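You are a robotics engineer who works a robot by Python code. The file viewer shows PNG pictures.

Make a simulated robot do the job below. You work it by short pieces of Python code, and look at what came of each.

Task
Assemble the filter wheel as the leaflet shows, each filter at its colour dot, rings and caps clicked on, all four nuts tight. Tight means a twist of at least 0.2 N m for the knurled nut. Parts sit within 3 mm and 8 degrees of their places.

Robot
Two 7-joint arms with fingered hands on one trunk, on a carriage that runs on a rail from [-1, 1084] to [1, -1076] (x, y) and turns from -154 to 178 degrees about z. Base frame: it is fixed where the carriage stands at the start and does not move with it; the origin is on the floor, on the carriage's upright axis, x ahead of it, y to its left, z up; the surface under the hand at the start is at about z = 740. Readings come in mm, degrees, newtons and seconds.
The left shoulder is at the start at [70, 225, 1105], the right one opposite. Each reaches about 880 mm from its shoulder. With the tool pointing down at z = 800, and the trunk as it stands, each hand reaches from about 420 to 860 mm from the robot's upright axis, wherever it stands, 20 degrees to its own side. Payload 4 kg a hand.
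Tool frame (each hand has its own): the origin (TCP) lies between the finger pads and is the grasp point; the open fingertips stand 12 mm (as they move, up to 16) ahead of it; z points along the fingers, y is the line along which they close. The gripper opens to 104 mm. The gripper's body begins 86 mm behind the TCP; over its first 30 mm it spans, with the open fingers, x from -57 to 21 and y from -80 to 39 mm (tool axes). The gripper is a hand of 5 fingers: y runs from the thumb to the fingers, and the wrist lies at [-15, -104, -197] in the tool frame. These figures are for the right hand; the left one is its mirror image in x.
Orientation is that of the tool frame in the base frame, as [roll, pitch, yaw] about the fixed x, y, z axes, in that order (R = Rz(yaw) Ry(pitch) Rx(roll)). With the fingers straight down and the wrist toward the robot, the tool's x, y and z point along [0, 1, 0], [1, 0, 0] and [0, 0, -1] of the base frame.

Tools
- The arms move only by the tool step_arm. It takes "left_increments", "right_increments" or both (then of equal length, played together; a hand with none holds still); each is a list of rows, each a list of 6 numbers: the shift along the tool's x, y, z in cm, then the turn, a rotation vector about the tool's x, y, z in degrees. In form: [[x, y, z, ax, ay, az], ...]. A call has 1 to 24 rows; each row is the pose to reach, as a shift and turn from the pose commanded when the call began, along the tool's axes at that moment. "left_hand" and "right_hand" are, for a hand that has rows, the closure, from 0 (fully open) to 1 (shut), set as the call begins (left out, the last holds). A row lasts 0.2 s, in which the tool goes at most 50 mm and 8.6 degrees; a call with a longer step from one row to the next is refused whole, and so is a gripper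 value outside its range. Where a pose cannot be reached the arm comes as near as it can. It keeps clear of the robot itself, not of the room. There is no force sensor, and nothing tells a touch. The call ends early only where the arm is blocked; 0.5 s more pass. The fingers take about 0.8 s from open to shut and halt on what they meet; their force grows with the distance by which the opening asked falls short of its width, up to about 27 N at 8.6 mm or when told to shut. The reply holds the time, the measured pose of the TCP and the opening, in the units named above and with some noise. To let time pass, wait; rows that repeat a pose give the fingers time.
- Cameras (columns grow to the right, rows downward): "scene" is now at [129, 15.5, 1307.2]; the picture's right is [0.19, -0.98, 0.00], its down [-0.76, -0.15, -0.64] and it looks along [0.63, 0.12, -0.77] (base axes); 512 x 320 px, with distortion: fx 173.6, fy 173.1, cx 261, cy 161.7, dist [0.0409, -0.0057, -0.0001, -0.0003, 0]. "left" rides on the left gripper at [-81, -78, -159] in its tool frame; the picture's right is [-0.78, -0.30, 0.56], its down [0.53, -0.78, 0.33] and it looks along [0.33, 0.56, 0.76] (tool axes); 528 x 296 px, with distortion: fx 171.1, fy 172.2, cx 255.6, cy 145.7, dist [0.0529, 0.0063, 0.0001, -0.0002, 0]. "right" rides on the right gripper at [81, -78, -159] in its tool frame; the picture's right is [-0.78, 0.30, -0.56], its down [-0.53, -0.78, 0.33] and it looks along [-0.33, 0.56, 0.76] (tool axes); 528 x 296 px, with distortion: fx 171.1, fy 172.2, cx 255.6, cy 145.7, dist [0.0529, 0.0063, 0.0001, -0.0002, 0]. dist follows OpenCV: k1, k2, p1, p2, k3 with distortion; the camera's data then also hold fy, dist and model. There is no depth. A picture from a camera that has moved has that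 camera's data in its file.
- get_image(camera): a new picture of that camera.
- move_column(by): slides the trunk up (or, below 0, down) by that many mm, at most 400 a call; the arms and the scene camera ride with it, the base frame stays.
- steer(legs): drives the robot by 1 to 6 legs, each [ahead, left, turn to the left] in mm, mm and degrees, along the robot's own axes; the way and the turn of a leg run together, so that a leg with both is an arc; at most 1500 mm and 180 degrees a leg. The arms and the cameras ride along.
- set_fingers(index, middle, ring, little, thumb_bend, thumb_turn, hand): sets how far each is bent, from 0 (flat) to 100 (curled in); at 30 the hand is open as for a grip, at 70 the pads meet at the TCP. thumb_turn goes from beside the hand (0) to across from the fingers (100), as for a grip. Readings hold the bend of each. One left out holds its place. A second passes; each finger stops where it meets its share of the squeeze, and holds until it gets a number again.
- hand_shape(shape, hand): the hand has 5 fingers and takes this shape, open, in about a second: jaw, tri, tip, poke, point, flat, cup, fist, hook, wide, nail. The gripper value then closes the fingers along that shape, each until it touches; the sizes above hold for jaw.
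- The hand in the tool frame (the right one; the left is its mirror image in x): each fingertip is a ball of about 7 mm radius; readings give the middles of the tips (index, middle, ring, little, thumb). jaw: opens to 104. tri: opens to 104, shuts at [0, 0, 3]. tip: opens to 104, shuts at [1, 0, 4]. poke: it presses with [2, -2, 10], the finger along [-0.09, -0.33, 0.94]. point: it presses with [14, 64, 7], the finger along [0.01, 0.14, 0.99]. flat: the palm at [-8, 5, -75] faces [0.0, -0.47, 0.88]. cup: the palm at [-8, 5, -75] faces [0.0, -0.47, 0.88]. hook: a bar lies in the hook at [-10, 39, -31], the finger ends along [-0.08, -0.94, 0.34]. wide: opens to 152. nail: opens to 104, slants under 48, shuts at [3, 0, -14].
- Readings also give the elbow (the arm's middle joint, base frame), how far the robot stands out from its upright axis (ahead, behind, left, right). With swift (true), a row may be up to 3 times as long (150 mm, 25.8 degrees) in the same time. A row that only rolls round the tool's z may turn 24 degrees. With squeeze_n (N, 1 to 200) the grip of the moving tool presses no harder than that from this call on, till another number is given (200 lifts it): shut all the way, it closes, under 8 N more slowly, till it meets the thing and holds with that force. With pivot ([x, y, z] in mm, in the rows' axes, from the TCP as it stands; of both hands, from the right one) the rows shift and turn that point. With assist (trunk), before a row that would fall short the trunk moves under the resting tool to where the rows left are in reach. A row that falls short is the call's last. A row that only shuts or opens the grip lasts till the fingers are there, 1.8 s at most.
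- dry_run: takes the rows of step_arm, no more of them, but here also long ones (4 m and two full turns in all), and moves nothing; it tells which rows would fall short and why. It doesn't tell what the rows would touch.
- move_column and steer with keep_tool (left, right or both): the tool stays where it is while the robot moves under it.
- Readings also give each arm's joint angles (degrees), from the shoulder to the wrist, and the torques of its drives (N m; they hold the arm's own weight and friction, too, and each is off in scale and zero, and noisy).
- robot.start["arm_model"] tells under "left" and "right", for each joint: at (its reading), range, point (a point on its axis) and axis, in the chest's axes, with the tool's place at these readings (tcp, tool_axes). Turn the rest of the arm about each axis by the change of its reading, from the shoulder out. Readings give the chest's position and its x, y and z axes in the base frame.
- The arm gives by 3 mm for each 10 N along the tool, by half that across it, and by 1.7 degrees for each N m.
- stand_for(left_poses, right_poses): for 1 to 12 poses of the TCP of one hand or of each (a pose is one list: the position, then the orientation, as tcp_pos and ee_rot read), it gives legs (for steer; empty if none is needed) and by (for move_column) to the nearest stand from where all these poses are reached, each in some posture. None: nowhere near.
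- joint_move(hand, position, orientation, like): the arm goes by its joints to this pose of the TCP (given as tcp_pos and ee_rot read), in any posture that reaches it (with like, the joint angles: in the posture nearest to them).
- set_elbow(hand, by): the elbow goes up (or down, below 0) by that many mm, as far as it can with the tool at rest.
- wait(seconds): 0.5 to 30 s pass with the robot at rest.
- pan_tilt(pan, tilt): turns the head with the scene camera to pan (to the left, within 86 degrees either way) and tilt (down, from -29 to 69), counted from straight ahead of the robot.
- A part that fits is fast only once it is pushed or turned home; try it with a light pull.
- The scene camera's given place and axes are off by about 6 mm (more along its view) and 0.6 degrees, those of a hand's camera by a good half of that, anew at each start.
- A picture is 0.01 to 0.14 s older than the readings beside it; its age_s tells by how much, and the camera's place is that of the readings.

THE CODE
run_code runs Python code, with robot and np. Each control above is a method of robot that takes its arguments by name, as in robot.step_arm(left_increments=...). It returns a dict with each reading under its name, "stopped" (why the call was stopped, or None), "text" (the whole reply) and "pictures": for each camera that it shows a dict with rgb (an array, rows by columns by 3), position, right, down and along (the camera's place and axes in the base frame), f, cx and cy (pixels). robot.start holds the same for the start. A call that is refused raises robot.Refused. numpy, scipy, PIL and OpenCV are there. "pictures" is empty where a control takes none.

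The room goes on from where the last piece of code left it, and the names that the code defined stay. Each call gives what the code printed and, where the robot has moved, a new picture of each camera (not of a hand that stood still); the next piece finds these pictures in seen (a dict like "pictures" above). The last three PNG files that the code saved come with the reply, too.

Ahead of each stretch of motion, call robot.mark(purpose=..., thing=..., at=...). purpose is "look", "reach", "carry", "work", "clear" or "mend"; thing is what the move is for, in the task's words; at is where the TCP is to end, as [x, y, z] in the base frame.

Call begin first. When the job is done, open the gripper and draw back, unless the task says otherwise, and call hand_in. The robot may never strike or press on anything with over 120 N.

Request:
begin()

```text
The code runs in /workdir/runs/start0.
time_s: 0.0
left_tcp_pos: [544.7, 335.4, 1075.1]
left_ee_rot: [179.9, 0.0, 89.9]
left_gripper_width: 103.6
left_shape: jaw
left_bend: [30.0, 30.0, 30.0, 30.0, 30.0, 97.0]
left_fingertips: [[-5.8, 57.7, 3.1], [10.3, 59.1, 4.5], [28.2, 58.9, -1.1], [43.1, 56.9, -19.1], [0.3, -58.9, 2.1]]
left_joint angles: [62.5, 44.7, -15.4, 106.8, 53.2, -114.9, 25.0]
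left_joint torques: [13.32, 3.7, 6.39, 1.12, -0.39, 0.83, 0.1]
left_elbow: [297.5, 460.6, 1007.8]
right_tcp_pos: [612.1, -171.8, 1075.2]
right_ee_rot: [180.0, 0.0, 90.0]
right_gripper_width: 104.0
right_shape: jaw
right_bend: [30.0, 30.0, 30.0, 30.0, 30.0, 97.0]
right_fingertips: [[6.3, 57.9, 3.3], [-11.2, 58.4, 4.0], [-28.3, 59.4, -0.2], [-42.8, 57.2, -18.9], [-0.4, -59.0, 1.8]]
right_joint angles: [91.9, 38.1, -63.3, 96.2, -116.5, 95.7, -129.7]
right_joint torques: [17.56, 1.05, 6.82, -0.06, -0.45, -0.34, 0.09]
right_elbow: [348.7, -422.2, 1124.2]
trunk travel left (down, up): [-600.0, 340.0]
robot x, y, heading: [-3.1, 3.2, 0.1]
stands out: [689.0, 228.0, 1304.0, 1297.0]
chest position: [-0.0, 0.1, 1104.8]
chest axes: [[1.0, 0.0, 0.0], [0.0, 1.0, 0.0], [0.0, 0.0, 1.0]]
head pan, tilt: [11.1, 50.3]
at 0 s; pictures: scene, right, left
```

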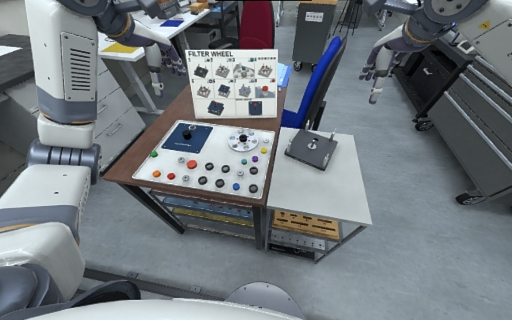

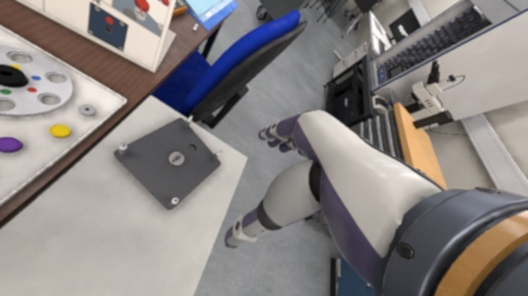

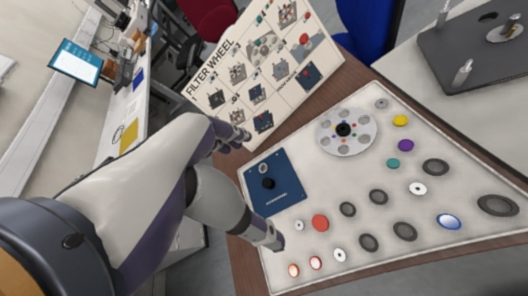

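```python
import numpy as np, cv2, json
from PIL import Image
print(robot.start.keys())
P=robot.start['pictures']
for k,v in P.items():
    print(k,{a:(b if a!='rgb' else b.shape) for a,b in v.items()})
print(json.dumps(robot.start['arm_model']))
def crop(pic,box,s,name):
    im=Image.fromarray(pic['rgb'] if isinstance(pic,dict) else pic).crop(box)
    im=im.resize((int(im.width*s),int(im.height*s)),Image.BICUBIC); im.save(name)
crop(P['scene'],(175,40,295,130),9,'a.png')
crop(P['scene'],(120,110,350,210),6,'b.png')
crop(P['left'],(170,0,360,160),6,'c.png')
```

```text
dict_keys(['stopped', 'text', 'time_s', 'left_tcp_pos', 'left_ee_rot', 'left_gripper_width', 'left_shape', 'left_bend', 'left_fingertips', 'left_joint angles', 'left_joint torques', 'left_elbow', 'right_tcp_pos', 'right_ee_rot', 'right_gripper_width', 'right_shape', 'right_bend', 'right_fingertips', 'right_joint angles', 'right_joint torques', 'right_elbow', 'trunk travel left (down, up)', 'robot x, y, heading', 'stands out', 'chest position', 'chest axes', 'head pan, tilt', 'pictures', 'arm_model'])
scene {'position': array([ 129. ,   15.5, 1307.2]), 'right': array([ 0.1926, -0.9813,  0.    ]), 'down': array([-0.7555, -0.1483, -0.6381]), 'along': array([ 0.6261,  0.1229, -0.77  ]), 'f': 173.6, 'cx': 261.0, 'cy': 161.7, 'fy': 173.1, 'dist': array([ 0.0409, -0.0057, -0.0001, -0.0003,  0.    ]), 'model': 'radial', 'age_s': 0.106, 'rgb': (320, 512, 3)}
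right {'position': array([ 534.3,  -88.9, 1233.7]), 'right': array([ 0.2949, -0.7765,  0.5569]), 'down': array([-0.7774, -0.5338, -0.3326]), 'along': array([ 0.5555, -0.3348, -0.7611]), 'f': 171.1, 'cx': 255.6, 'cy': 145.7, 'fy': 172.2, 'dist': array([ 0.0529,  0.0063,  0.0001, -0.0002,  0.    ]), 'model': 'radial', 'age_s': 0.112, 'rgb': (296, 528, 3)}
left {'position': array([ 466. ,  254.1, 1234. ]), 'right': array([-0.2966, -0.7764, -0.5561]), 'down': array([-0.7765,  0.535 , -0.3327]), 'along': array([ 0.5558,  0.3332, -0.7616]), 'f': 171.1, 'cx': 255.6, 'cy': 145.7, 'fy': 172.2, 'dist': array([ 0.0529,  0.0063,  0.0001, -0.0002,  0.    ]), 'model': 'radial', 'age_s': 0.126, 'rgb': (296, 528, 3)}
{"left": {"at": [62.46, 44.65, -15.36, 106.81, 53.17, -114.95, 25.03], "range": [[-66.0, 170.0], [-23.0, 147.0], [-147.0, 147.0], [2.0, 144.0], [-164.0, 164.0], [-115.0, 115.0], [-172.0, 172.0]], "point": [[70.0, 155.0, 0.0], [70.0, 225.0, 0.0], [134.3, 296.7, -33.6], [296.7, 460.2, -96.5], [353.5, 433.3, -13.2], [441.0, 349.8, 167.7], [474.1, 349.8, 123.8]], "axis": [[0.0, -1.0, 0.0], [0.4624, 0.0, 0.8867], [-0.6308, -0.7028, 0.329], [0.4784, -0.686, -0.5482], [-0.4024, 0.3836, -0.8312], [-0.338, -0.9061, -0.2546], [-0.6017, 0.0, 0.7987]], "slides": [false, false, false, false, false, false, false], "tcp": [545.4, 334.8, -29.6], "tool_axes": [[0.0001, 1.0, 0.0], [1.0, -0.0001, -0.0001], [-0.0001, 0.0, -1.0]]}, "right": {"at": [91.92, 38.09, -63.29, 96.21, -116.51, 95.72, -129.69], "range": [[-66.0, 170.0], [-23.0, 147.0], [-147.0, 147.0], [2.0, 144.0], [-164.0, 164.0], [-115.0, 115.0], [-172.0, 172.0]], "point": [[70.0, -155.0, 0.0], [70.0, -225.0, 0.0], [150.2, -287.9, 2.7], [348.1, -420.7, 18.3], [410.8, -353.0, 67.2], [508.1, -186.4, 167.7], [541.2, -186.4, 123.8]], "axis":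 [[0.0, -1.0, 0.0], [0.0336, 0.0, -0.9994], [0.7866, -0.6169, 0.0264], [-0.3071, -0.3537, 0.8835], [0.4475, 0.7657, 0.4621], [-0.6146, 0.6386, -0.4631], [0.6018, 0.0001, -0.7986]], "slides": [false, false, false, false, false, false, false], "tcp": [612.6, -171.4, -29.5], "tool_axes": [[0.0, 1.0, 0.0001], [1.0, 0.0, 0.0], [0.0, 0.0001, -1.0]]}}
at 0 s; pictures: a.png, b.png, c.png
```

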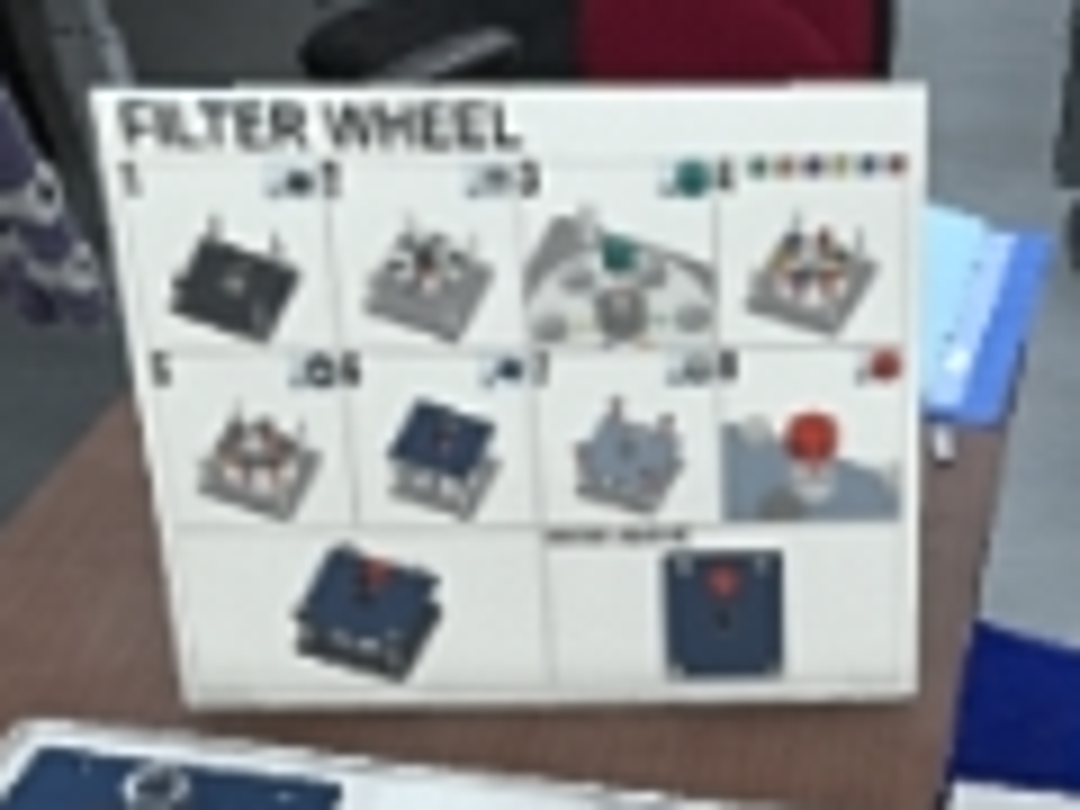

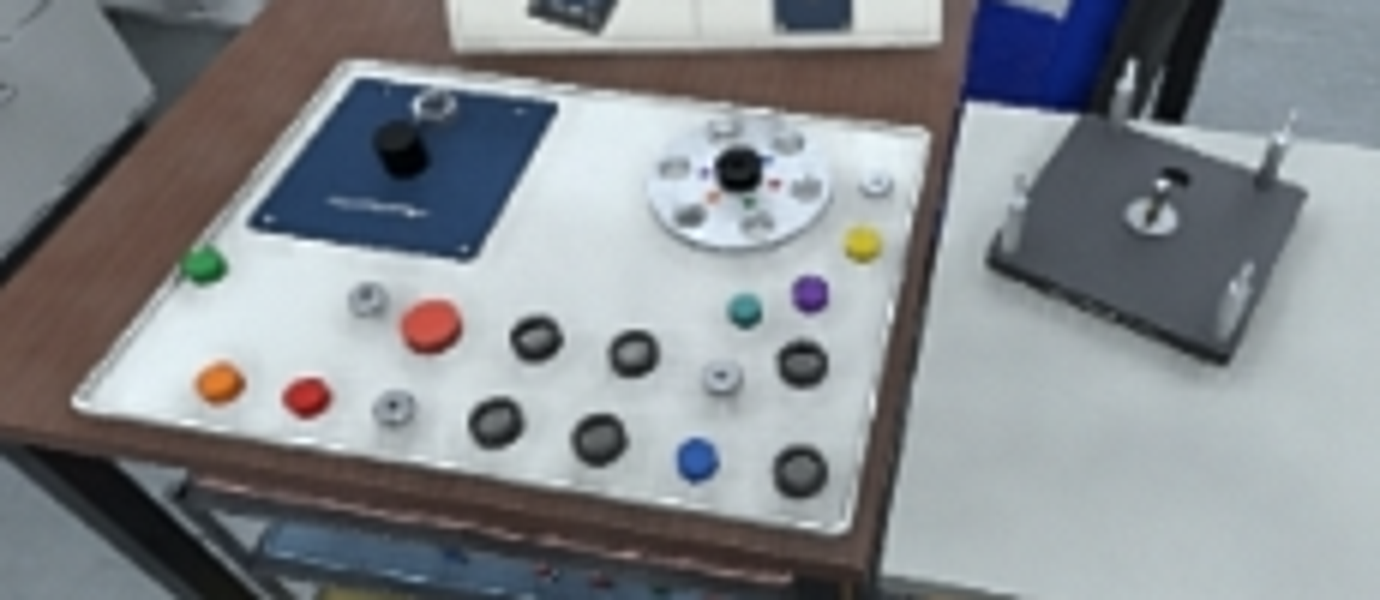

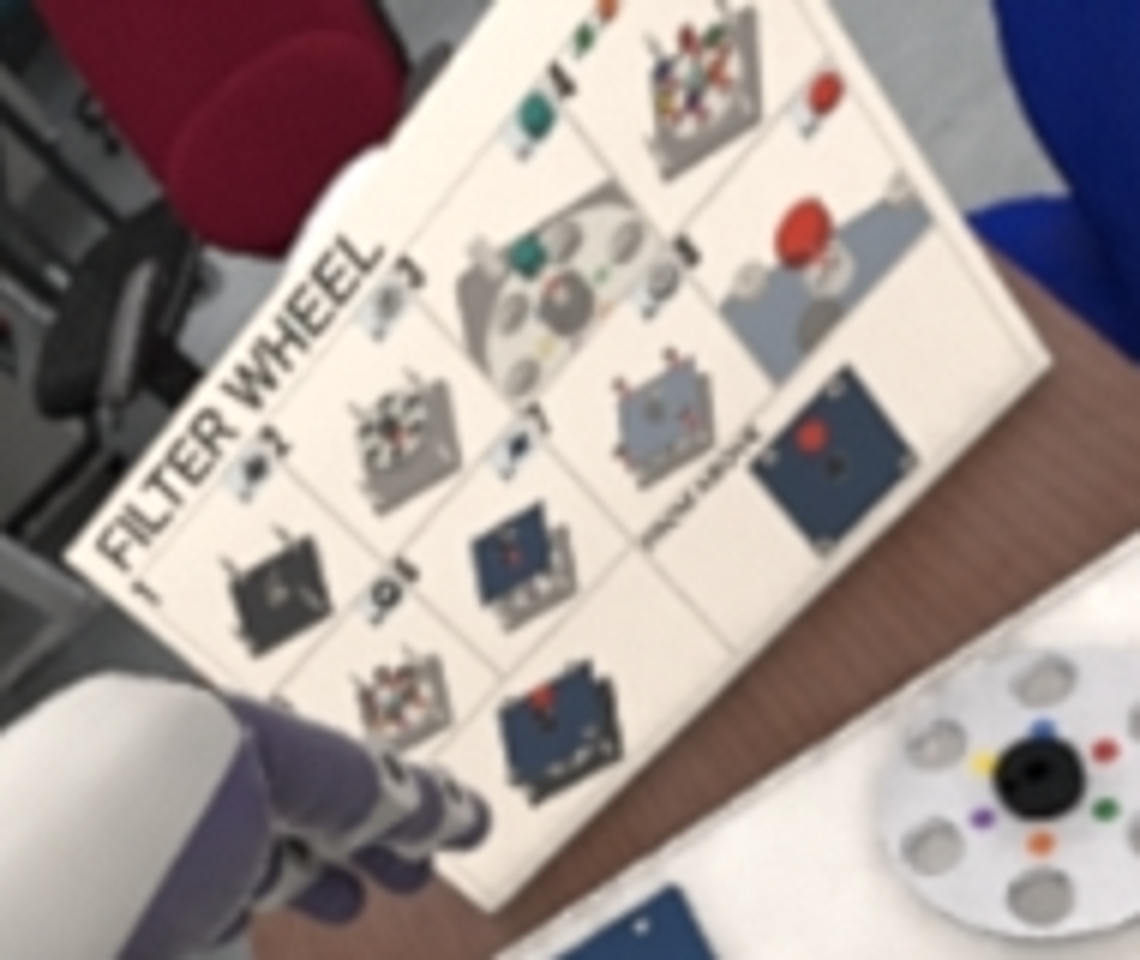

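```python
from scipy.spatial.transform import Rotation as Rot
def grab(cam,n=6):
    ims=[];
    for i in range(n):
        r=robot.get_image(camera=cam)
        p=r['pictures'][cam]; ims.append(p['rgb'].astype(float))
    q=dict(p); q['rgb']=np.clip(np.mean(ims,0)+0.5,0,255).astype(np.uint8); q['stack']=ims; q['r']=r
    return q
def Kd(p):
    return np.array([[p['f'],0,p['cx']],[0,p['fy'],p['cy']],[0,0,1.]]),np.array(p['dist'],float)
def Rc(p): return np.stack([p['right'],p['down'],p['along']],1)
def ray(p,uv):
    K,d=Kd(p)
    x=cv2.undistortPointsIter(np.array(uv,float).reshape(-1,1,2),K,d,None,None,(3,100,1e-10)).reshape(-1,2)
    v=np.c_[x,np.ones(len(x))]@Rc(p).T
    return v/np.linalg.norm(v,axis=1,keepdims=True)
def onz(p,uv,z):
    v=ray(p,uv); o=np.array(p['position'])
    return (o+v*((z-o[2])/v[:,2])[:,None]).squeeze()
def proj(p,X):
    X=np.array(X,float).reshape(-1,3)
    K,d=Kd(p); c=(X-p['position'])@Rc(p)
    return cv2.projectPoints(c,np.zeros(3),np.zeros(3),K,d)[0].reshape(-1,2)
def tri(obs):
    A=np.zeros((3,3));b=np.zeros(3)
    for p,uv in obs:
        v=ray(p,uv)[0];M=np.eye(3)-np.outer(v,v);A+=M;b+=M@p['position']
    X=np.linalg.solve(A,b)
    return X,[np.round(proj(p,X)[0]-uv,1) for p,uv in obs]
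def zoom(p,box,s,name=None,grid=10):
    rgb=p['rgb'] if isinstance(p,dict) else p
    x0,y0,x1,y1=box
    M=np.array([[1/s,0,x0],[0,1/s,y0]],float)
    im=cv2.warpAffine(rgb,M,(int((x1-x0)*s),int((y1-y0)*s)),flags=cv2.INTER_CUBIC|cv2.WARP_INVERSE_MAP)
    im=np.ascontiguousarray(im)
    if grid:
        for x in range(int(np.ceil(x0/grid))*grid,int(x1),grid):
            cv2.line(im,(int((x-x0)*s),0),(int((x-x0)*s),8),(255,0,0),1); cv2.putText(im,str(x),(int((x-x0)*s)-10,20),0,0.38,(255,0,0),1)
        for y in range(int(np.ceil(y0/grid))*grid,int(y1),grid):
            cv2.line(im,(0,int((y-y0)*s)),(8,int((y-y0)*s)),(255,0,0),1); cv2.putText(im,str(y),(10,int((y-y0)*s)+4),0,0.38,(255,0,0),1)
    if name: Image.fromarray(im).save(name)
    return im
def ortho(p,x0,x1,y0,y1,z,s,name=None,grid=20):
    # top view: up = +x, right = -y
    W=int((y1-y0)*s);H=int((x1-x0)*s)
    yy=y1-np.arange(W)/s; xx=x1-np.arange(H)/s
    X=np.stack([np.repeat(xx[:,None],W,1),np.repeat(yy[None],H,0),np.full((H,W),z,float)],-1).reshape(-1,3)
    c=(X-p['position'])@Rc(p); a=c[:,0]/c[:,2]; b=c[:,1]/c[:,2]; r2=a*a+b*b
    k1,k2,p1,p2,k3=p['dist']; f=1+k1*r2+k2*r2*r2
    u=p['f']*(a*f+2*p1*a*b+p2*(r2+2*a*a))+p['cx']; v=p['fy']*(b*f+p1*(r2+2*b*b)+2*p2*a*b)+p['cy']
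    u[c[:,2]<=0]=-10
    im=cv2.remap(p['rgb'],u.reshape(H,W).astype(np.float32),v.reshape(H,W).astype(np.float32),cv2.INTER_CUBIC)
    if grid:
        for y in range(int(np.ceil(y0/grid))*grid,int(y1),grid):
            c_=int((y1-y)*s); cv2.line(im,(c_,0),(c_,8),(255,0,0),1); cv2.putText(im,str(y),(c_-12,20),0,0.36,(255,0,0),1)
        for x in range(int(np.ceil(x0/grid))*grid,int(x1),grid):
            r_=int((x1-x)*s); cv2.line(im,(0,r_),(8,r_),(255,0,0),1); cv2.putText(im,str(x),(10,r_+4),0,0.36,(255,0,0),1)
    if name: Image.fromarray(im).save(name)
    return im
S0=grab('scene',10);L0=grab('left',10);R0=grab('right',10)
print(S0['r']['text'])
print([np.std(np.array(q['stack']),0).mean() for q in (S0,L0,R0)])
ortho(S0,300,750,-250,550,742,1.7,'a.png',50)
ortho(L0,300,750,-250,550,742,1.7,'b.png',50)
ortho(R0,300,750,-250,550,742,1.7,'c.png',50)
```

```text
taken
[np.float64(0.7279609818106825), np.float64(5.861418634085602), np.float64(4.799523781709186)]
at 0 s; pictures: a.png, b.png, c.png
```

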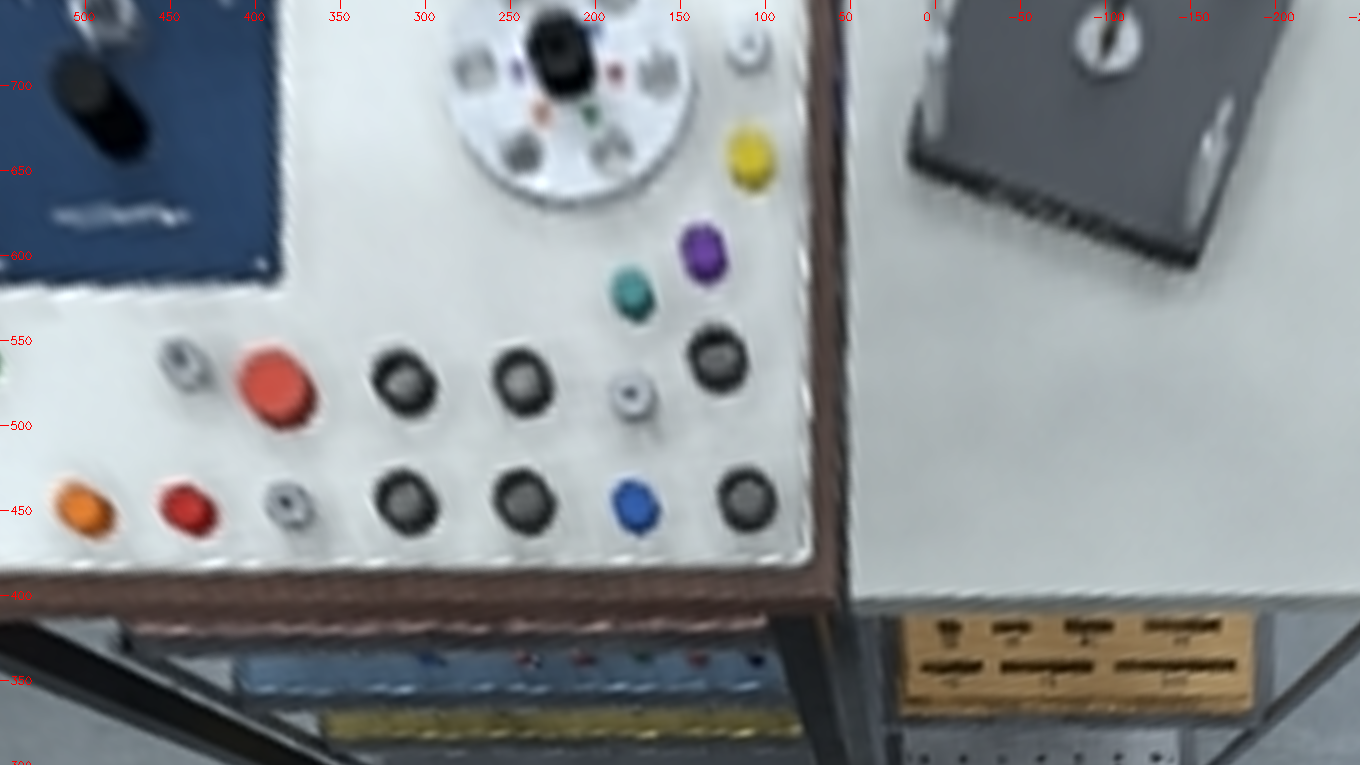

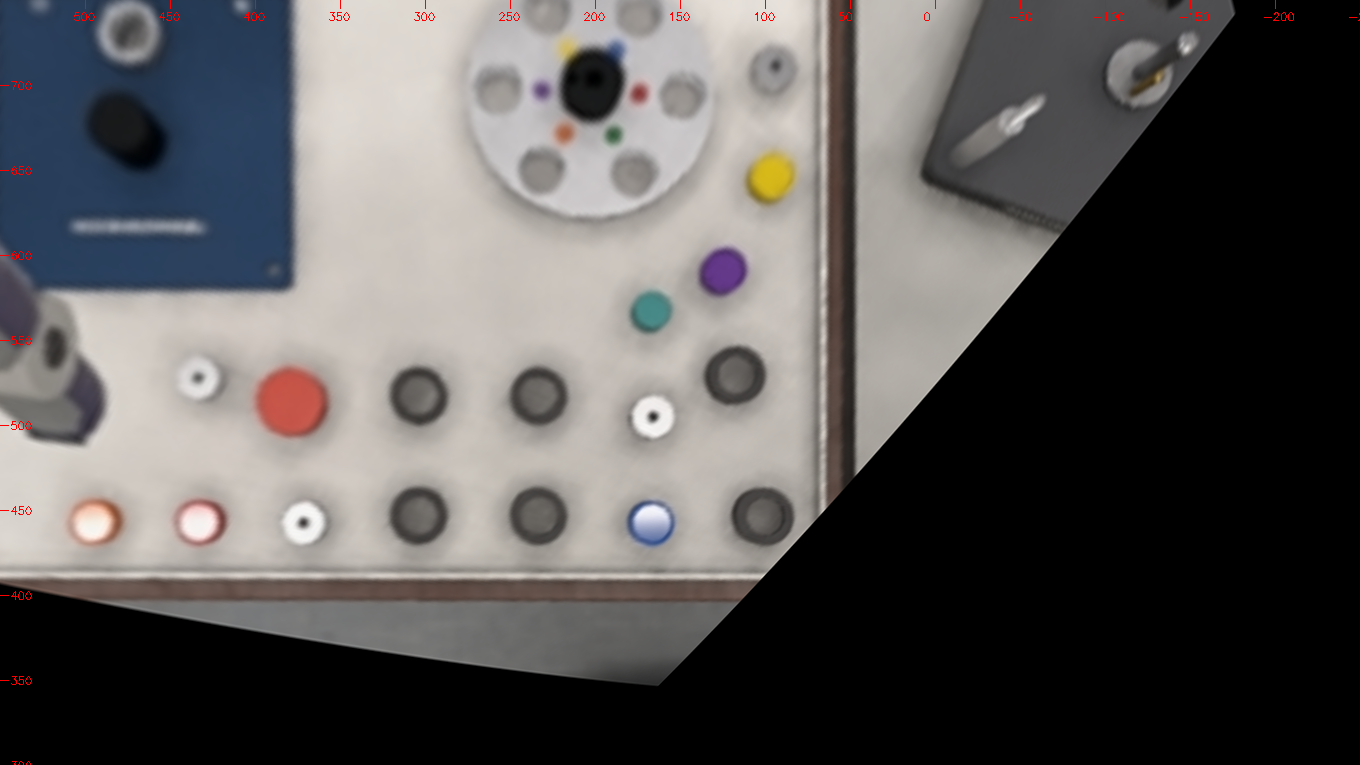

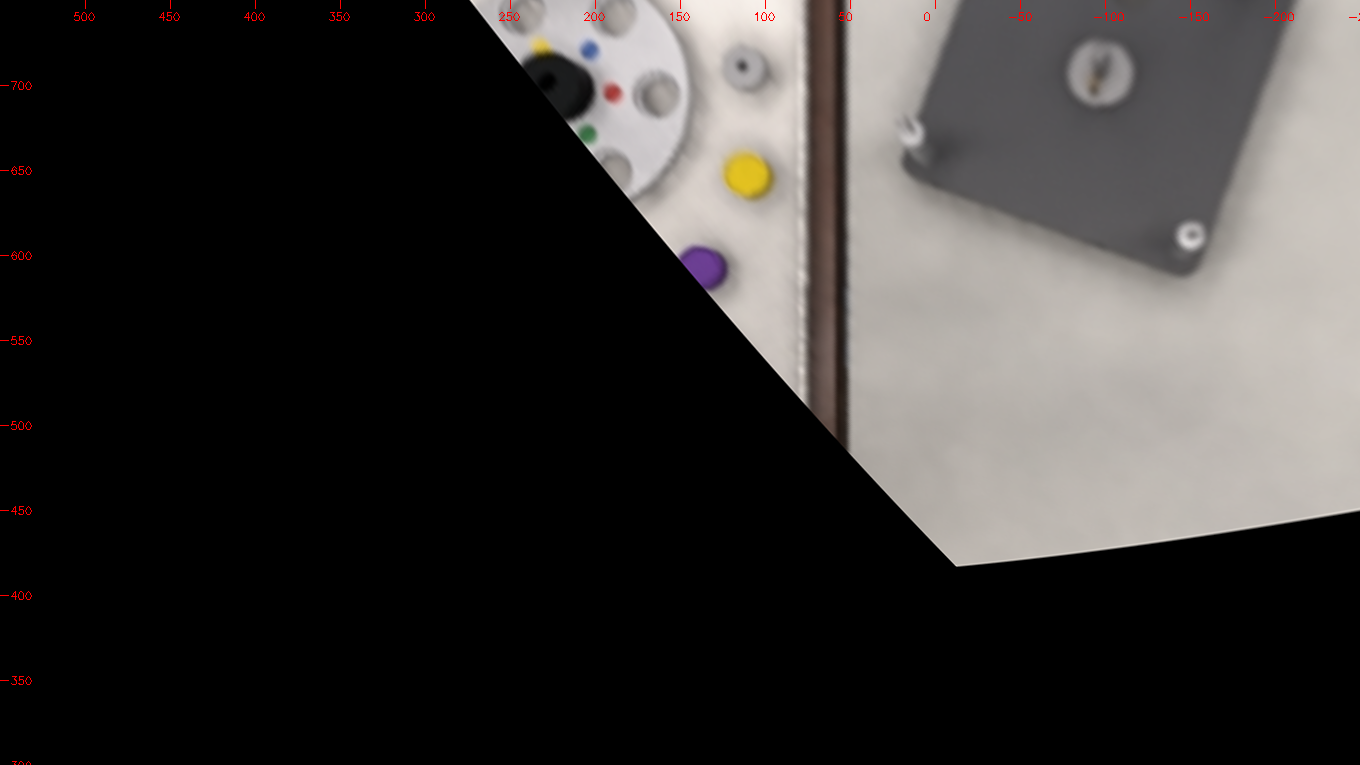

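```python
print([np.round([i.mean() for i in q['stack']],1) for q in (L0,R0)])
zoom(L0,(175,0,355,155),7,'a.png')
zoom(R0,(100,100,240,220),8,'b.png')
zoom(L0,(400,0,528,130),8,'c.png')
```

```text
[array([141.5, 132.1, 141.6, 125.6, 127.4, 131.4, 125.2, 125.8, 133. ,
       134.8]), array([130.4, 128.1, 136.4, 129.3, 134.4, 134.8, 142.7, 137. , 128.1,
       127.8])]
at 0 s; pictures: a.png, b.png, c.png
```

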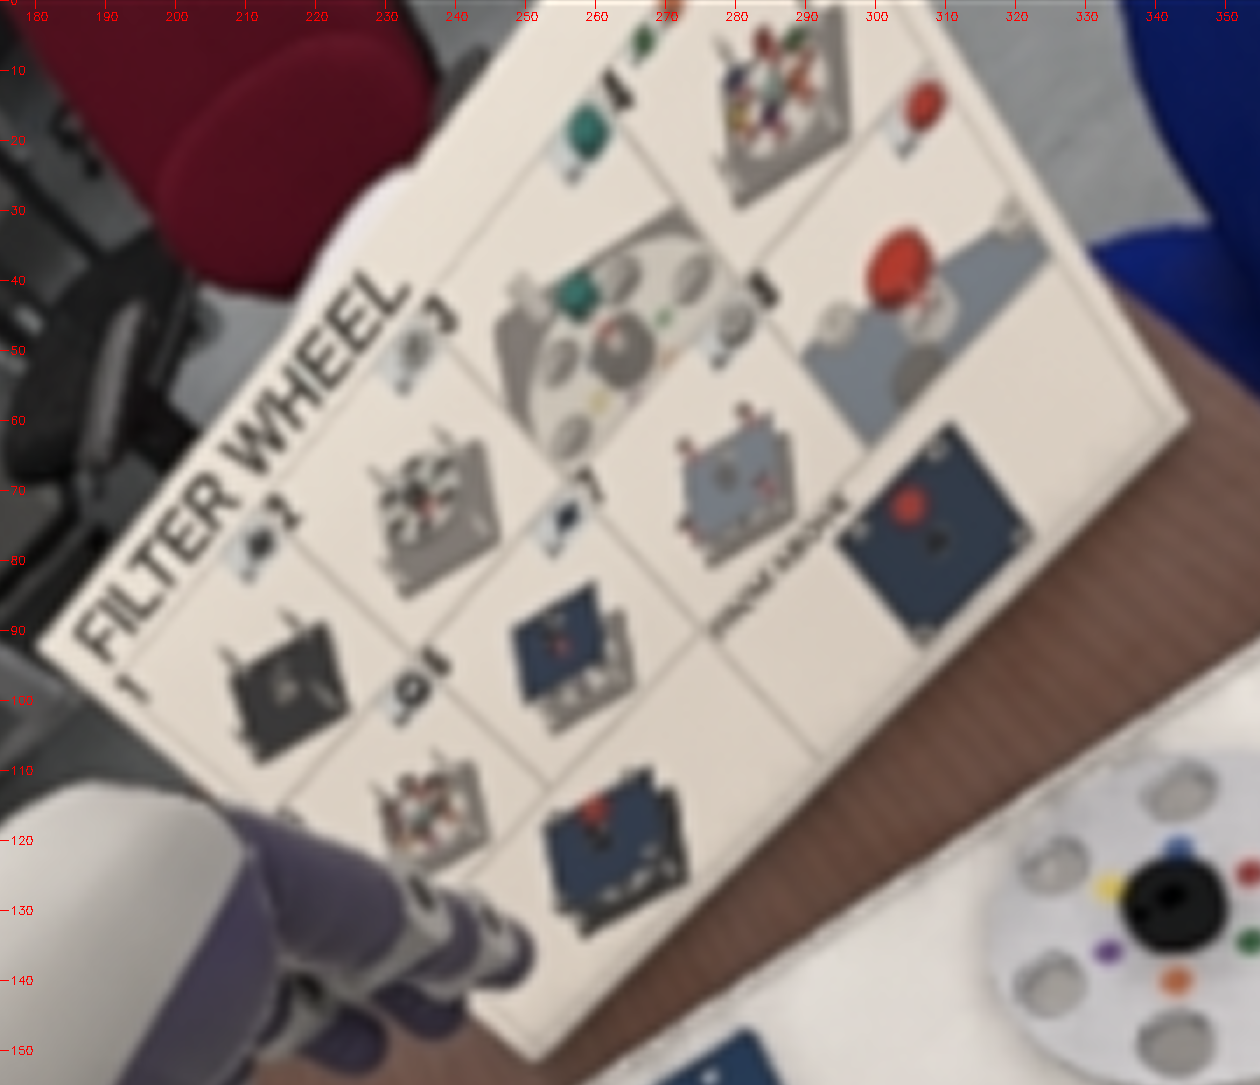

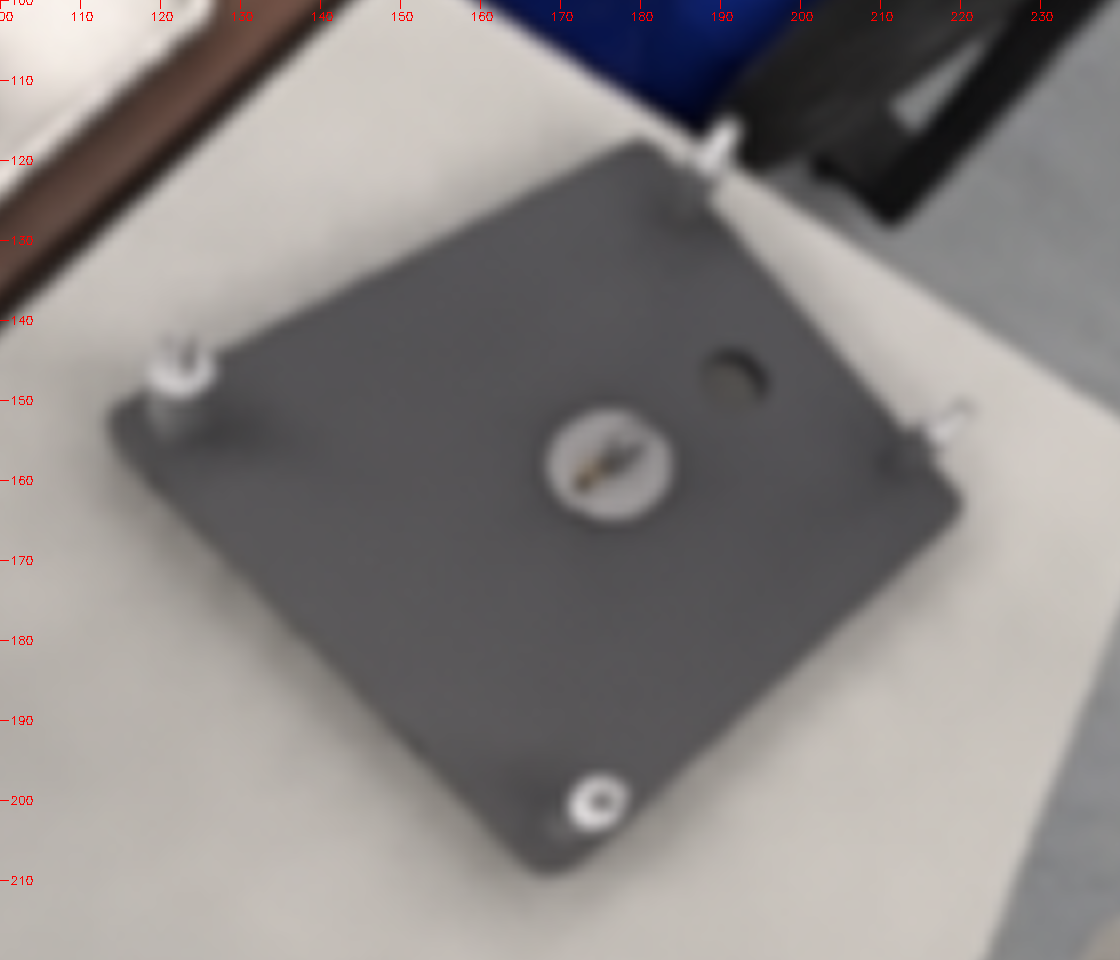

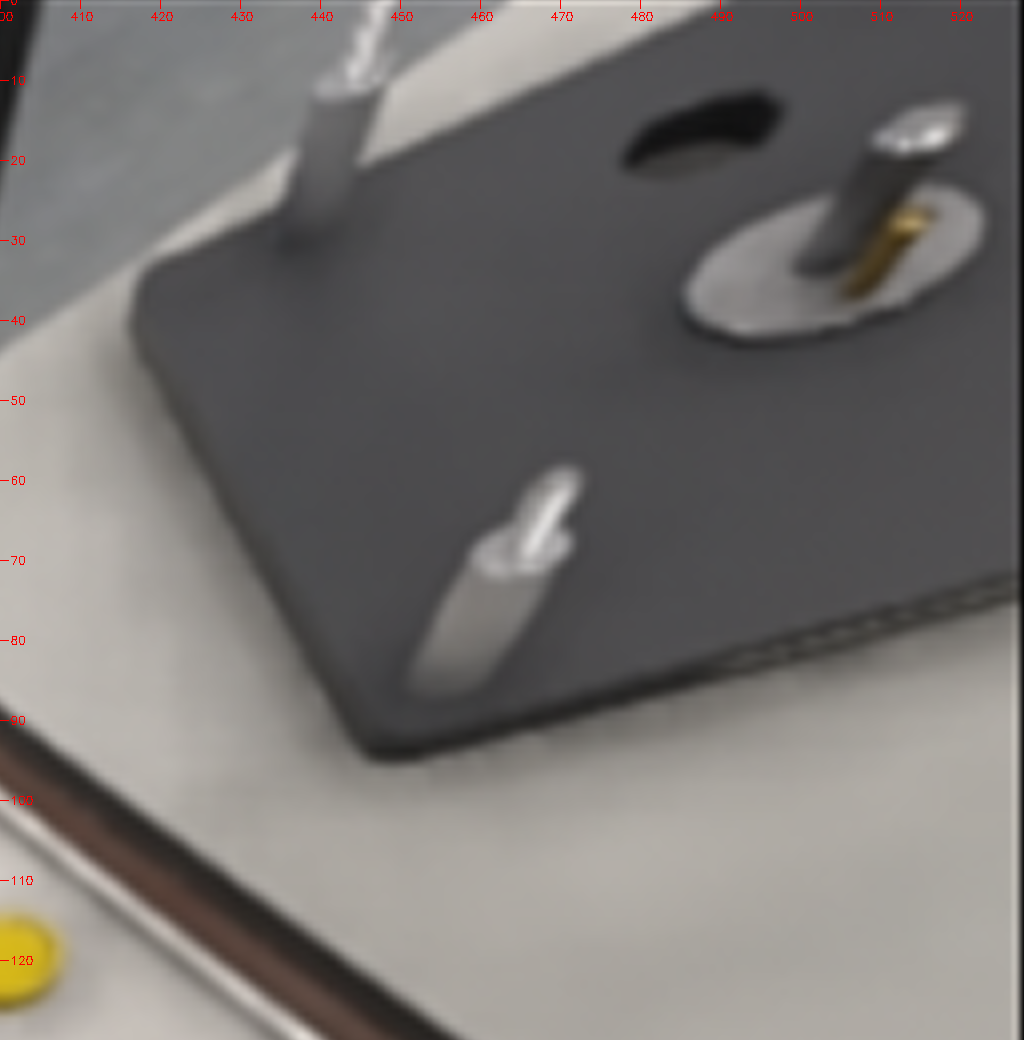

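```python
import time
from scipy.optimize import least_squares
AM=robot.start['arm_model']
def fk(h,q,full=False):
    m=AM[h]; R=np.eye(3); t=np.zeros(3); pts=[];axs=[]
    for i in range(7):
        a=np.array(m['axis'][i]);a/=np.linalg.norm(a);p=np.array(m['point'][i])
        pts.append(R@p+t);axs.append(R@a)
        Ri=Rot.from_rotvec(a*np.radians(q[i]-m['at'][i])).as_matrix()
        t=R@(p-Ri@p)+t; R=R@Ri
    P=R@np.array(m['tcp'])+t; RR=R@np.array(m['tool_axes']).T
    return (P,RR,np.array(pts),np.array(axs)) if full else (P,RR)
def Rdown(yaw):  # yaw = heading of tool y (0 = +x)
    return Rot.from_euler('xyz',[180,0,90+yaw],degrees=True).as_matrix()
def ik(h,P,R,q0,n=60,marg=2):
    rg=np.array(AM[h]['range']); q=np.array(q0,float)
    for it in range(n):
        p,r,pts,axs=fk(h,q,True)
        e=np.r_[(P-p)/300,Rot.from_matrix(R@r.T).as_rotvec()]
        if np.linalg.norm(e)<1e-3: return q,True
        J=np.vstack([np.cross(axs,p-pts).T/300,axs.T])
        free=np.ones(7,bool)
        for k in range(3):
            Jf=J*free; dq=np.degrees(Jf.T@np.linalg.solve(Jf@Jf.T+1e-3*np.eye(6),e))
            bad=free&(((q<=rg[:,0]+marg+1e-6)&(dq<0))|((q>=rg[:,1]-marg-1e-6)&(dq>0)))
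            if not bad.any():break
            free&=~bad
        m=np.abs(dq).max()
        if m>15:dq*=15/m
        q=np.clip(q+dq,rg[:,0]+marg,rg[:,1]-marg)
    return q,False
def yawrange(h,P,chest,q0):
    P=np.array(P,float)-chest; ok=[]
    for y0 in (0,-30,30,-60,60):
        q,s=ik(h,P,Rdown(y0),q0,150)
        if s:break
    if not s: return None
    out=[]
    for d in(-10,10):
        qq=q.copy();y=y0
        while abs(y)<200:
            q2,s=ik(h,P,Rdown(y+d),qq,30)
            if not s:break
            y+=d;qq=q2
        out.append(y)
    return out
qL=AM['left']['at'];qR=AM['right']['at']
pts={'axle':(708,-100,790),'postFR':(770,-210,810),'postFL':(815,-65,810),'postNR':(608,-145,810),'postNL':(660,0,810),'wheel':(700,207,765),'cover':(670,470,780),'green':(530,560,750),'orange':(445,495,750),'ring':(450,105,750),'ring2':(450,305,750),'nut':(710,100,750)}
for ch in [(0,0,1105),(0,0,1000),(0,100,1000)]:
    print('chest',ch)
    for k,p in pts.items():
        print('  ',k,'L',yawrange('left',p,np.array(ch),qL),'R',yawrange('right',p,np.array(ch),qR))
```

```text
chest (0, 0, 1105)
   axle L [-60, 20] R [-80, 30]
   postFR L None R [-60, 10]
   postFL L None R None
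   postNR L [-110, 30] R [-200, 40]
   postNL L [-110, 80] R [-80, 40]
   wheel L [-80, 100] R None
   cover L [-50, 110] R None
   green L [-80, 170] R None
   orange L [-170, 200] R None
   ring L [-200, 70] R [-200, 80]
   ring2 L [-200, 110] R [40, 70]
   nut L [-80, 70] R [-10, 30]
chest (0, 0, 1000)
   axle L [-70, 30] R [-80, 30]
   postFR L None R [-70, 10]
   postFL L None R [-10, 10]
   postNR L [-110, 40] R [-150, 40]
   postNL L [-110, 80] R [-80, 40]
   wheel L [-90, 100] R None
   cover L [-60, 120] R None
   green L [-100, 180] R None
   orange L [-180, 140] R None
   ring L [-200, 80] R [-200, 70]
   ring2 L [-200, 100] R [40, 70]
   nut L [-90, 80] R [-20, 40]
chest (0, 100, 1000)
   axle L None R [-100, 20]
   postFR L None R [-70, 0]
   postFL L None R [-30, 10]
   postNR L [-80, -20] R [-200, 30]
   postNL L [-90, 40] R [-110, 40]
   wheel L [-90, 90] R [-20, 40]
   cover L [-80, 130] R None
   green L [-170, 160] R None
   orange L [-200, 120] R None
   ring L [-200, 70] R [-200, 70]
   ring2 L [-200, 90] R [-20, 80]
   nut L [-80, 60] R [-60, 30]
at 0 s; pictures: none, as the robot has not moved
```

```python
def Rz(a): return Rot.from_euler('z',a,degrees=True).as_matrix()
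def yr(h,P,st,q0):
    th,cy,cz=st
    Pl=Rz(-th)@(np.array(P,float)-[0,cy,cz])
    r=yawrange(h,Pl,np.zeros(3),q0)
    return None if r is None else [r[0]+th,r[1]+th]
t=time.time()
keys=['axle','postFR','postFL','postNR','postNL','wheel','cover','green','orange','ring','nut']
print(keys)
for th in (-25,-40,-55):
  for cy in (-150,-50,50):
    for cz in (1050,1130):
        res=[yr('left',pts[k],(th,cy,cz),qL) for k in keys]
        print((th,cy,cz),' '.join('None' if r is None else '%d..%d'%tuple(r) for r in res))
print(time.time()-t)
```

```text
['axle', 'postFR', 'postFL', 'postNR', 'postNL', 'wheel', 'cover', 'green', 'orange', 'ring', 'nut']
(-25, -150, 1050) -155..145 -95..75 -75..75 -225..105 -205..125 -105..165 -25..115 -15..145 -95..175 -225..-25 -135..165
(-25, -150, 1130) -135..125 -95..65 -75..75 -225..75 -205..175 -95..145 -15..115 -5..135 -65..175 -225..125 -115..145
(-25, -50, 1050) -135..105 -85..45 -75..65 -225..105 -205..125 -165..175 -65..145 -75..175 -135..175 -225..-45 -155..165
(-25, -50, 1130) -125..95 -75..35 -75..55 -225..65 -205..175 -125..165 -55..135 -65..175 -155..175 -225..85 -125..145
(-25, 50, 1050) -115..65 -55..-5 -65..35 -165..95 -195..125 -185..175 -105..175 -155..175 -155..175 -225..-55 -145..135
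(-25, 50, 1130) -105..65 -35..-15 -55..25 -155..55 -175..85 -145..155 -95..165 -155..175 -185..175 -225..65 -125..115
(-40, -150, 1050) -200..120 -120..100 -100..110 -240..80 -210..110 -130..160 -10..120 0..140 -60..160 -180..-20 -180..160
(-40, -150, 1130) -200..160 -120..100 -90..100 -240..160 -210..160 -110..160 -10..110 10..130 -40..160 -230..160 -170..160
(-40, -50, 1050) -200..120 -110..70 -100..90 -240..90 -220..100 -180..160 -60..150 -60..160 -90..160 -240..-60 -190..160
(-40, -50, 1130) -190..150 -100..70 -90..80 -240..80 -220..160 -170..160 -50..140 -50..160 -140..160 -240..-20 -190..160
(-40, 50, 1050) -150..110 -90..40 -90..70 -230..100 -220..100 -200..160 -120..160 -110..160 -110..160 -240..-70 -200..160
(-40, 50, 1130) -140..100 -80..30 -90..60 -230..60 -220..160 -190..160 -100..160 -140..160 -170..160 -240..-40 -190..160
(-55, -150, 1050) -205..145 -155..135 -115..135 -245..115 -155..145 -115..145 5..115 None -25..145 -135..-5 -175..145
(-55, -150, 1130) -205..145 -145..135 -105..125 -245..145 -205..145 -95..145 None None -15..145 -175..145 -165..145
(-55, -50, 1050) -215..105 -135..105 -115..115 -245..75 -225..65 -165..145 -45..145 -35..145 -65..145 -175..-45 -195..145
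(-55, -50, 1130) -215..145 -125..95 -115..115 -245..145 -225..145 -175..145 -35..145 -25..145 -115..145 -245..-15 -185..145
(-55, 50, 1050) -215..115 -115..65 -115..95 -245..85 -235..95 -195..145 -95..145 -85..145 -85..145 -255..-85 -205..145
(-55, 50, 1130) -205..145 -105..65 -105..85 -245..145 -235..145 -195..145 -85..145 -95..145 -125..145 -255..-45 -205..145
43.396241664886475
at 0 s; pictures: none, as the robot has not moved
```

```python
def pose_of(r,h='left'):
    return np.array(r[h+'_tcp_pos'],float),Rot.from_euler('xyz',r[h+'_ee_rot'],degrees=True).as_matrix()
def rows_from(P0,R0,poses):
    return [list(map(float,np.r_[R0.T@(np.array(P)-P0)/10,np.degrees(Rot.from_matrix(R0.T@R).as_rotvec())])) for P,R in poses]
Pc,Rcm=pose_of(robot.start)
def dry_st(st,lst):
    th,cy,cz=st
    poses=[(Rz(-th)@(np.array(p[:3],float)-[0,cy,cz])+[0,0,1105],Rdown(p[3]-th)) for p in lst]
    try:
        r=robot.dry_run(left_increments=rows_from(Pc,Rcm,poses)); return r['text']
    except robot.Refused as e: return 'REF '+str(e)
for st in [(-28,-110,1105),(-28,-110,1150)]:
    print(st)
    for lst in [[(700,207,900,-40),(700,207,770,-60),(700,207,870,-60),(708,-100,870,10),(708,-100,780,10)],
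            [(600,207,900,0),(450,105,850,0),(450,105,750,0)],
            [(600,207,900,0),(450,105,850,-40),(450,105,750,-40)],
            [(600,207,900,0),(450,237,850,20),(450,237,750,20)],
            [(600,207,900,0),(530,560,850,45),(530,560,750,45)],
            [(600,207,900,0),(670,470,850,30),(670,470,770,30)],
            [(700,0,900,0),(770,-210,850,40),(770,-210,810,40),(770,-210,810,-20),(770,-210,810,-80)],
            [(700,0,900,0),(815,-65,850,50),(815,-65,810,50),(815,-65,810,-10),(815,-65,810,-70)],
            [(700,0,900,0),(608,-145,850,50),(608,-145,810,50),(608,-145,810,-10),(608,-145,810,-80)],
            [(700,0,900,0),(660,0,850,60),(660,0,810,60),(660,0,810,-10),(660,0,810,-80)]]:
        print('  ',lst[-1],dry_st(st,lst))
```

```text
(-28, -110, 1105)
   (708, -100, 780, 10) every row is in reach
left fingertips at the last pose, as now bent (base frame): [[670.0, 372.0, 777.0], [660.0, 386.0, 776.0], [651.0, 400.0, 780.0], [639.0, 410.0, 799.0], [574.0, 304.0, 778.0]]
   (450, 105, 750, 0) left hand would fall short: row 2, 3 (row 2: joint 4 at its end (1 is at the shoulder); short by 54.0 mm and 0.0 degrees; another posture of the arm reaches the last pose; with assist the robot looks for a place from which the rows are in reach)
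left fingertips at the last pose, as now bent (base frame): [[350.0, 422.0, 748.0], [343.0, 438.0, 747.0], [336.0, 453.0, 751.0], [326.0, 465.0, 770.0], [244.0, 372.0, 749.0]]
   (450, 105, 750, -40) every row is in reach
left fingertips at the last pose, as now bent (base frame): [[352.0, 382.0, 748.0], [356.0, 399.0, 747.0], [361.0, 415.0, 751.0], [361.0, 430.0, 770.0], [239.0, 412.0, 749.0]]
   (450, 237, 750, 20) every row is in reach
left fingertips at the last pose, as now bent (base frame): [[277.0, 556.0, 748.0], [265.0, 568.0, 747.0], [253.0, 580.0, 751.0], [240.0, 588.0, 770.0], [195.0, 473.0, 749.0]]
   (530, 560, 750, 45) every row is in reach
left fingertips at the last pose, as now bent (base frame): [[175.0, 893.0, 748.0], [159.0, 899.0, 747.0], [143.0, 905.0, 751.0], [128.0, 906.0, 770.0], [136.0, 783.0, 749.0]]
   (670, 470, 770, 30) every row is in reach
left fingertips at the last pose, as now bent (base frame): [[354.0, 872.0, 768.0], [340.0, 882.0, 767.0], [327.0, 891.0, 771.0], [312.0, 897.0, 790.0], [287.0, 776.0, 769.0]]
   (770, -210, 810, -80) every row is in reach
left fingertips at the last pose, as now bent (base frame): [[758.0, 224.0, 807.0], [772.0, 233.0, 806.0], [786.0, 243.0, 810.0], [796.0, 255.0, 829.0], [691.0, 319.0, 808.0]]
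   (815, -65, 810, -70) every row is in reach
left fingertips at the last pose, as now bent (base frame): [[738.0, 379.0, 807.0], [750.0, 391.0, 806.0], [762.0, 403.0, 810.0], [770.0, 416.0, 829.0], [655.0, 461.0, 808.0]]
   (608, -145, 810, -80) every row is in reach
left fingertips at the last pose, as now bent (base frame): [[585.0, 205.0, 807.0], [599.0, 214.0, 806.0], [613.0, 224.0, 810.0], [623.0, 236.0, 829.0], [517.0, 300.0, 808.0]]
   (660, 0, 810, -80) every row is in reach
left fingertips at the last pose, as now bent (base frame): [[562.0, 357.0, 807.0], [576.0, 367.0, 806.0], [590.0, 376.0, 810.0], [600.0, 388.0, 829.0], [495.0, 453.0, 808.0]]
(-28, -110, 1150)
   (708, -100, 780, 10) every row is in reach
left fingertips at the last pose, as now bent (base frame): [[670.0, 372.0, 732.0], [660.0, 386.0, 731.0], [650.0, 400.0, 735.0], [639.0, 410.0, 754.0], [574.0, 304.0, 733.0]]
   (450, 105, 750, 0) left hand would fall short: row 2, 3 (row 2: joint 4 at its end (1 is at the shoulder); short by 37.0 mm and 0.0 degrees; another posture of the arm reaches the last pose; with assist the robot looks for a place from which the rows are in reach)
left fingertips at the last pose, as now bent (base frame): [[350.0, 422.0, 703.0], [343.0, 438.0, 702.0], [336.0, 453.0, 706.0], [326.0, 465.0, 725.0], [244.0, 372.0, 704.0]]
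   (450, 105, 750, -40) every row is in reach
left fingertips at the last pose, as now bent (base frame): [[352.0, 382.0, 703.0], [356.0, 399.0, 702.0], [361.0, 415.0, 706.0], [361.0, 430.0, 725.0], [239.0, 412.0, 704.0]]
   (450, 237, 750, 20) every row is in reach
left fingertips at the last pose, as now bent (base frame): [[277.0, 556.0, 703.0], [265.0, 568.0, 702.0], [253.0, 580.0, 706.0], [240.0, 588.0, 725.0], [195.0, 473.0, 704.0]]
   (530, 560, 750, 45) every row is in reach
left fingertips at the last pose, as now bent (base frame): [[175.0, 893.0, 703.0], [159.0, 899.0, 702.0], [143.0, 905.0, 706.0], [128.0, 906.0, 725.0], [135.0, 783.0, 704.0]]
   (670, 470, 770, 30) every row is in reach
left fingertips at the last pose, as now bent (base frame): [[354.0, 872.0, 723.0], [340.0, 882.0, 722.0], [326.0, 891.0, 726.0], [312.0, 897.0, 745.0], [287.0, 776.0, 724.0]]
   (770, -210, 810, -80) every row is in reach
left fingertips at the last pose, as now bent (base frame): [[758.0, 224.0, 762.0], [772.0, 233.0, 761.0], [786.0, 243.0, 765.0], [796.0, 255.0, 784.0], [691.0, 319.0, 763.0]]
   (815, -65, 810, -70) every row is in reach
left fingertips at the last pose, as now bent (base frame): [[738.0, 379.0, 762.0], [750.0, 391.0, 761.0], [762.0, 403.0, 765.0], [770.0, 416.0, 784.0], [655.0, 461.0, 763.0]]
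   (608, -145, 810, -80) every row is in reach
left fingertips at the last pose, as now bent (base frame): [[585.0, 205.0, 762.0], [599.0, 214.0, 761.0], [613.0, 224.0, 765.0], [623.0, 236.0, 784.0], [517.0, 300.0, 763.0]]
   (660, 0, 810, -80) every row is in reach
left fingertips at the last pose, as now bent (base frame): [[562.0, 357.0, 762.0], [576.0, 367.0, 761.0], [590.0, 376.0, 765.0], [600.0, 388.0, 784.0], [495.0, 453.0, 763.0]]
at 0 s; pictures: scene
```

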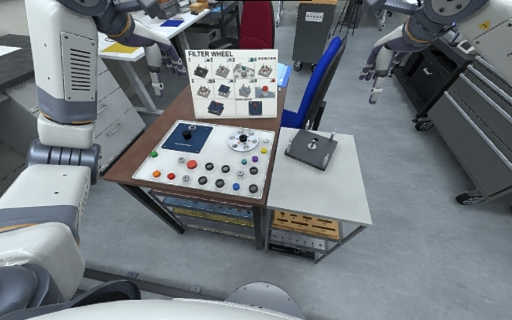

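```python
np.set_printoptions(precision=2,suppress=True,linewidth=160)
print('leaf TL',tri([(S0,(184.6,49.5)),(L0,(180,92.5))]))
print('leaf BL',tri([(S0,(195.2,118.2)),(L0,(251.5,151.5))]))
print('leaf BR',tri([(S0,(276.6,116.7)),(L0,(345,59.5))]))
print('boss',tri([(R0,(176.2,158)),(L0,(504.3,32.8))]))
print('axle top',tri([(R0,(179.3,156.3)),(L0,(515,16))]))
print('NL shoulder',tri([(R0,(122.6,146.2)),(L0,(465.2,68.5))]))
print('NL tip',tri([(R0,(123.3,143.3)),(L0,(470.3,60))]))
print('FL shoulder',tri([(R0,(188,120.5)),(L0,(444,9.5))]))
zoom(L0,(300,90,420,180),10,'a.png')
zoom(R0,(0,40,110,160),9,'b.png')
zoom(S0,(220,120,345,200),11,'c.png')
```

```text
leaf TL (array([ 915.63,  504.71, 1027.75]), [array([ 0.4, -0.4]), array([0.1, 1. ])])
leaf BL (array([802.27, 490.46, 754.82]), [array([ 0.7, -0.2]), array([-0.5,  1. ])])
leaf BR (array([884.76,  81.7 , 762.49]), [array([-0.,  0.]), array([ 0. , -0.1])])
boss (array([693.28, -96.61, 773.08]), [array([-0.5,  1. ]), array([-1.7, -0.7])])
axle top (array([693.31, -99.29, 802.23]), [array([ 0. , -0.1]), array([0.1, 0. ])])
NL shoulder (array([649.85,  -1.25, 814.53]), [array([-0.5,  0.9]), array([-1.2, -0.6])])
NL tip (array([650.23,  -2.69, 833.7 ]), [array([-0.5,  0.8]), array([-1. , -0.5])])
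FL shoulder (array([782.11, -68.07, 816.55]), [array([-0., -0.]), array([0.1, 0. ])])
at 0 s; pictures: a.png, b.png, c.png
```

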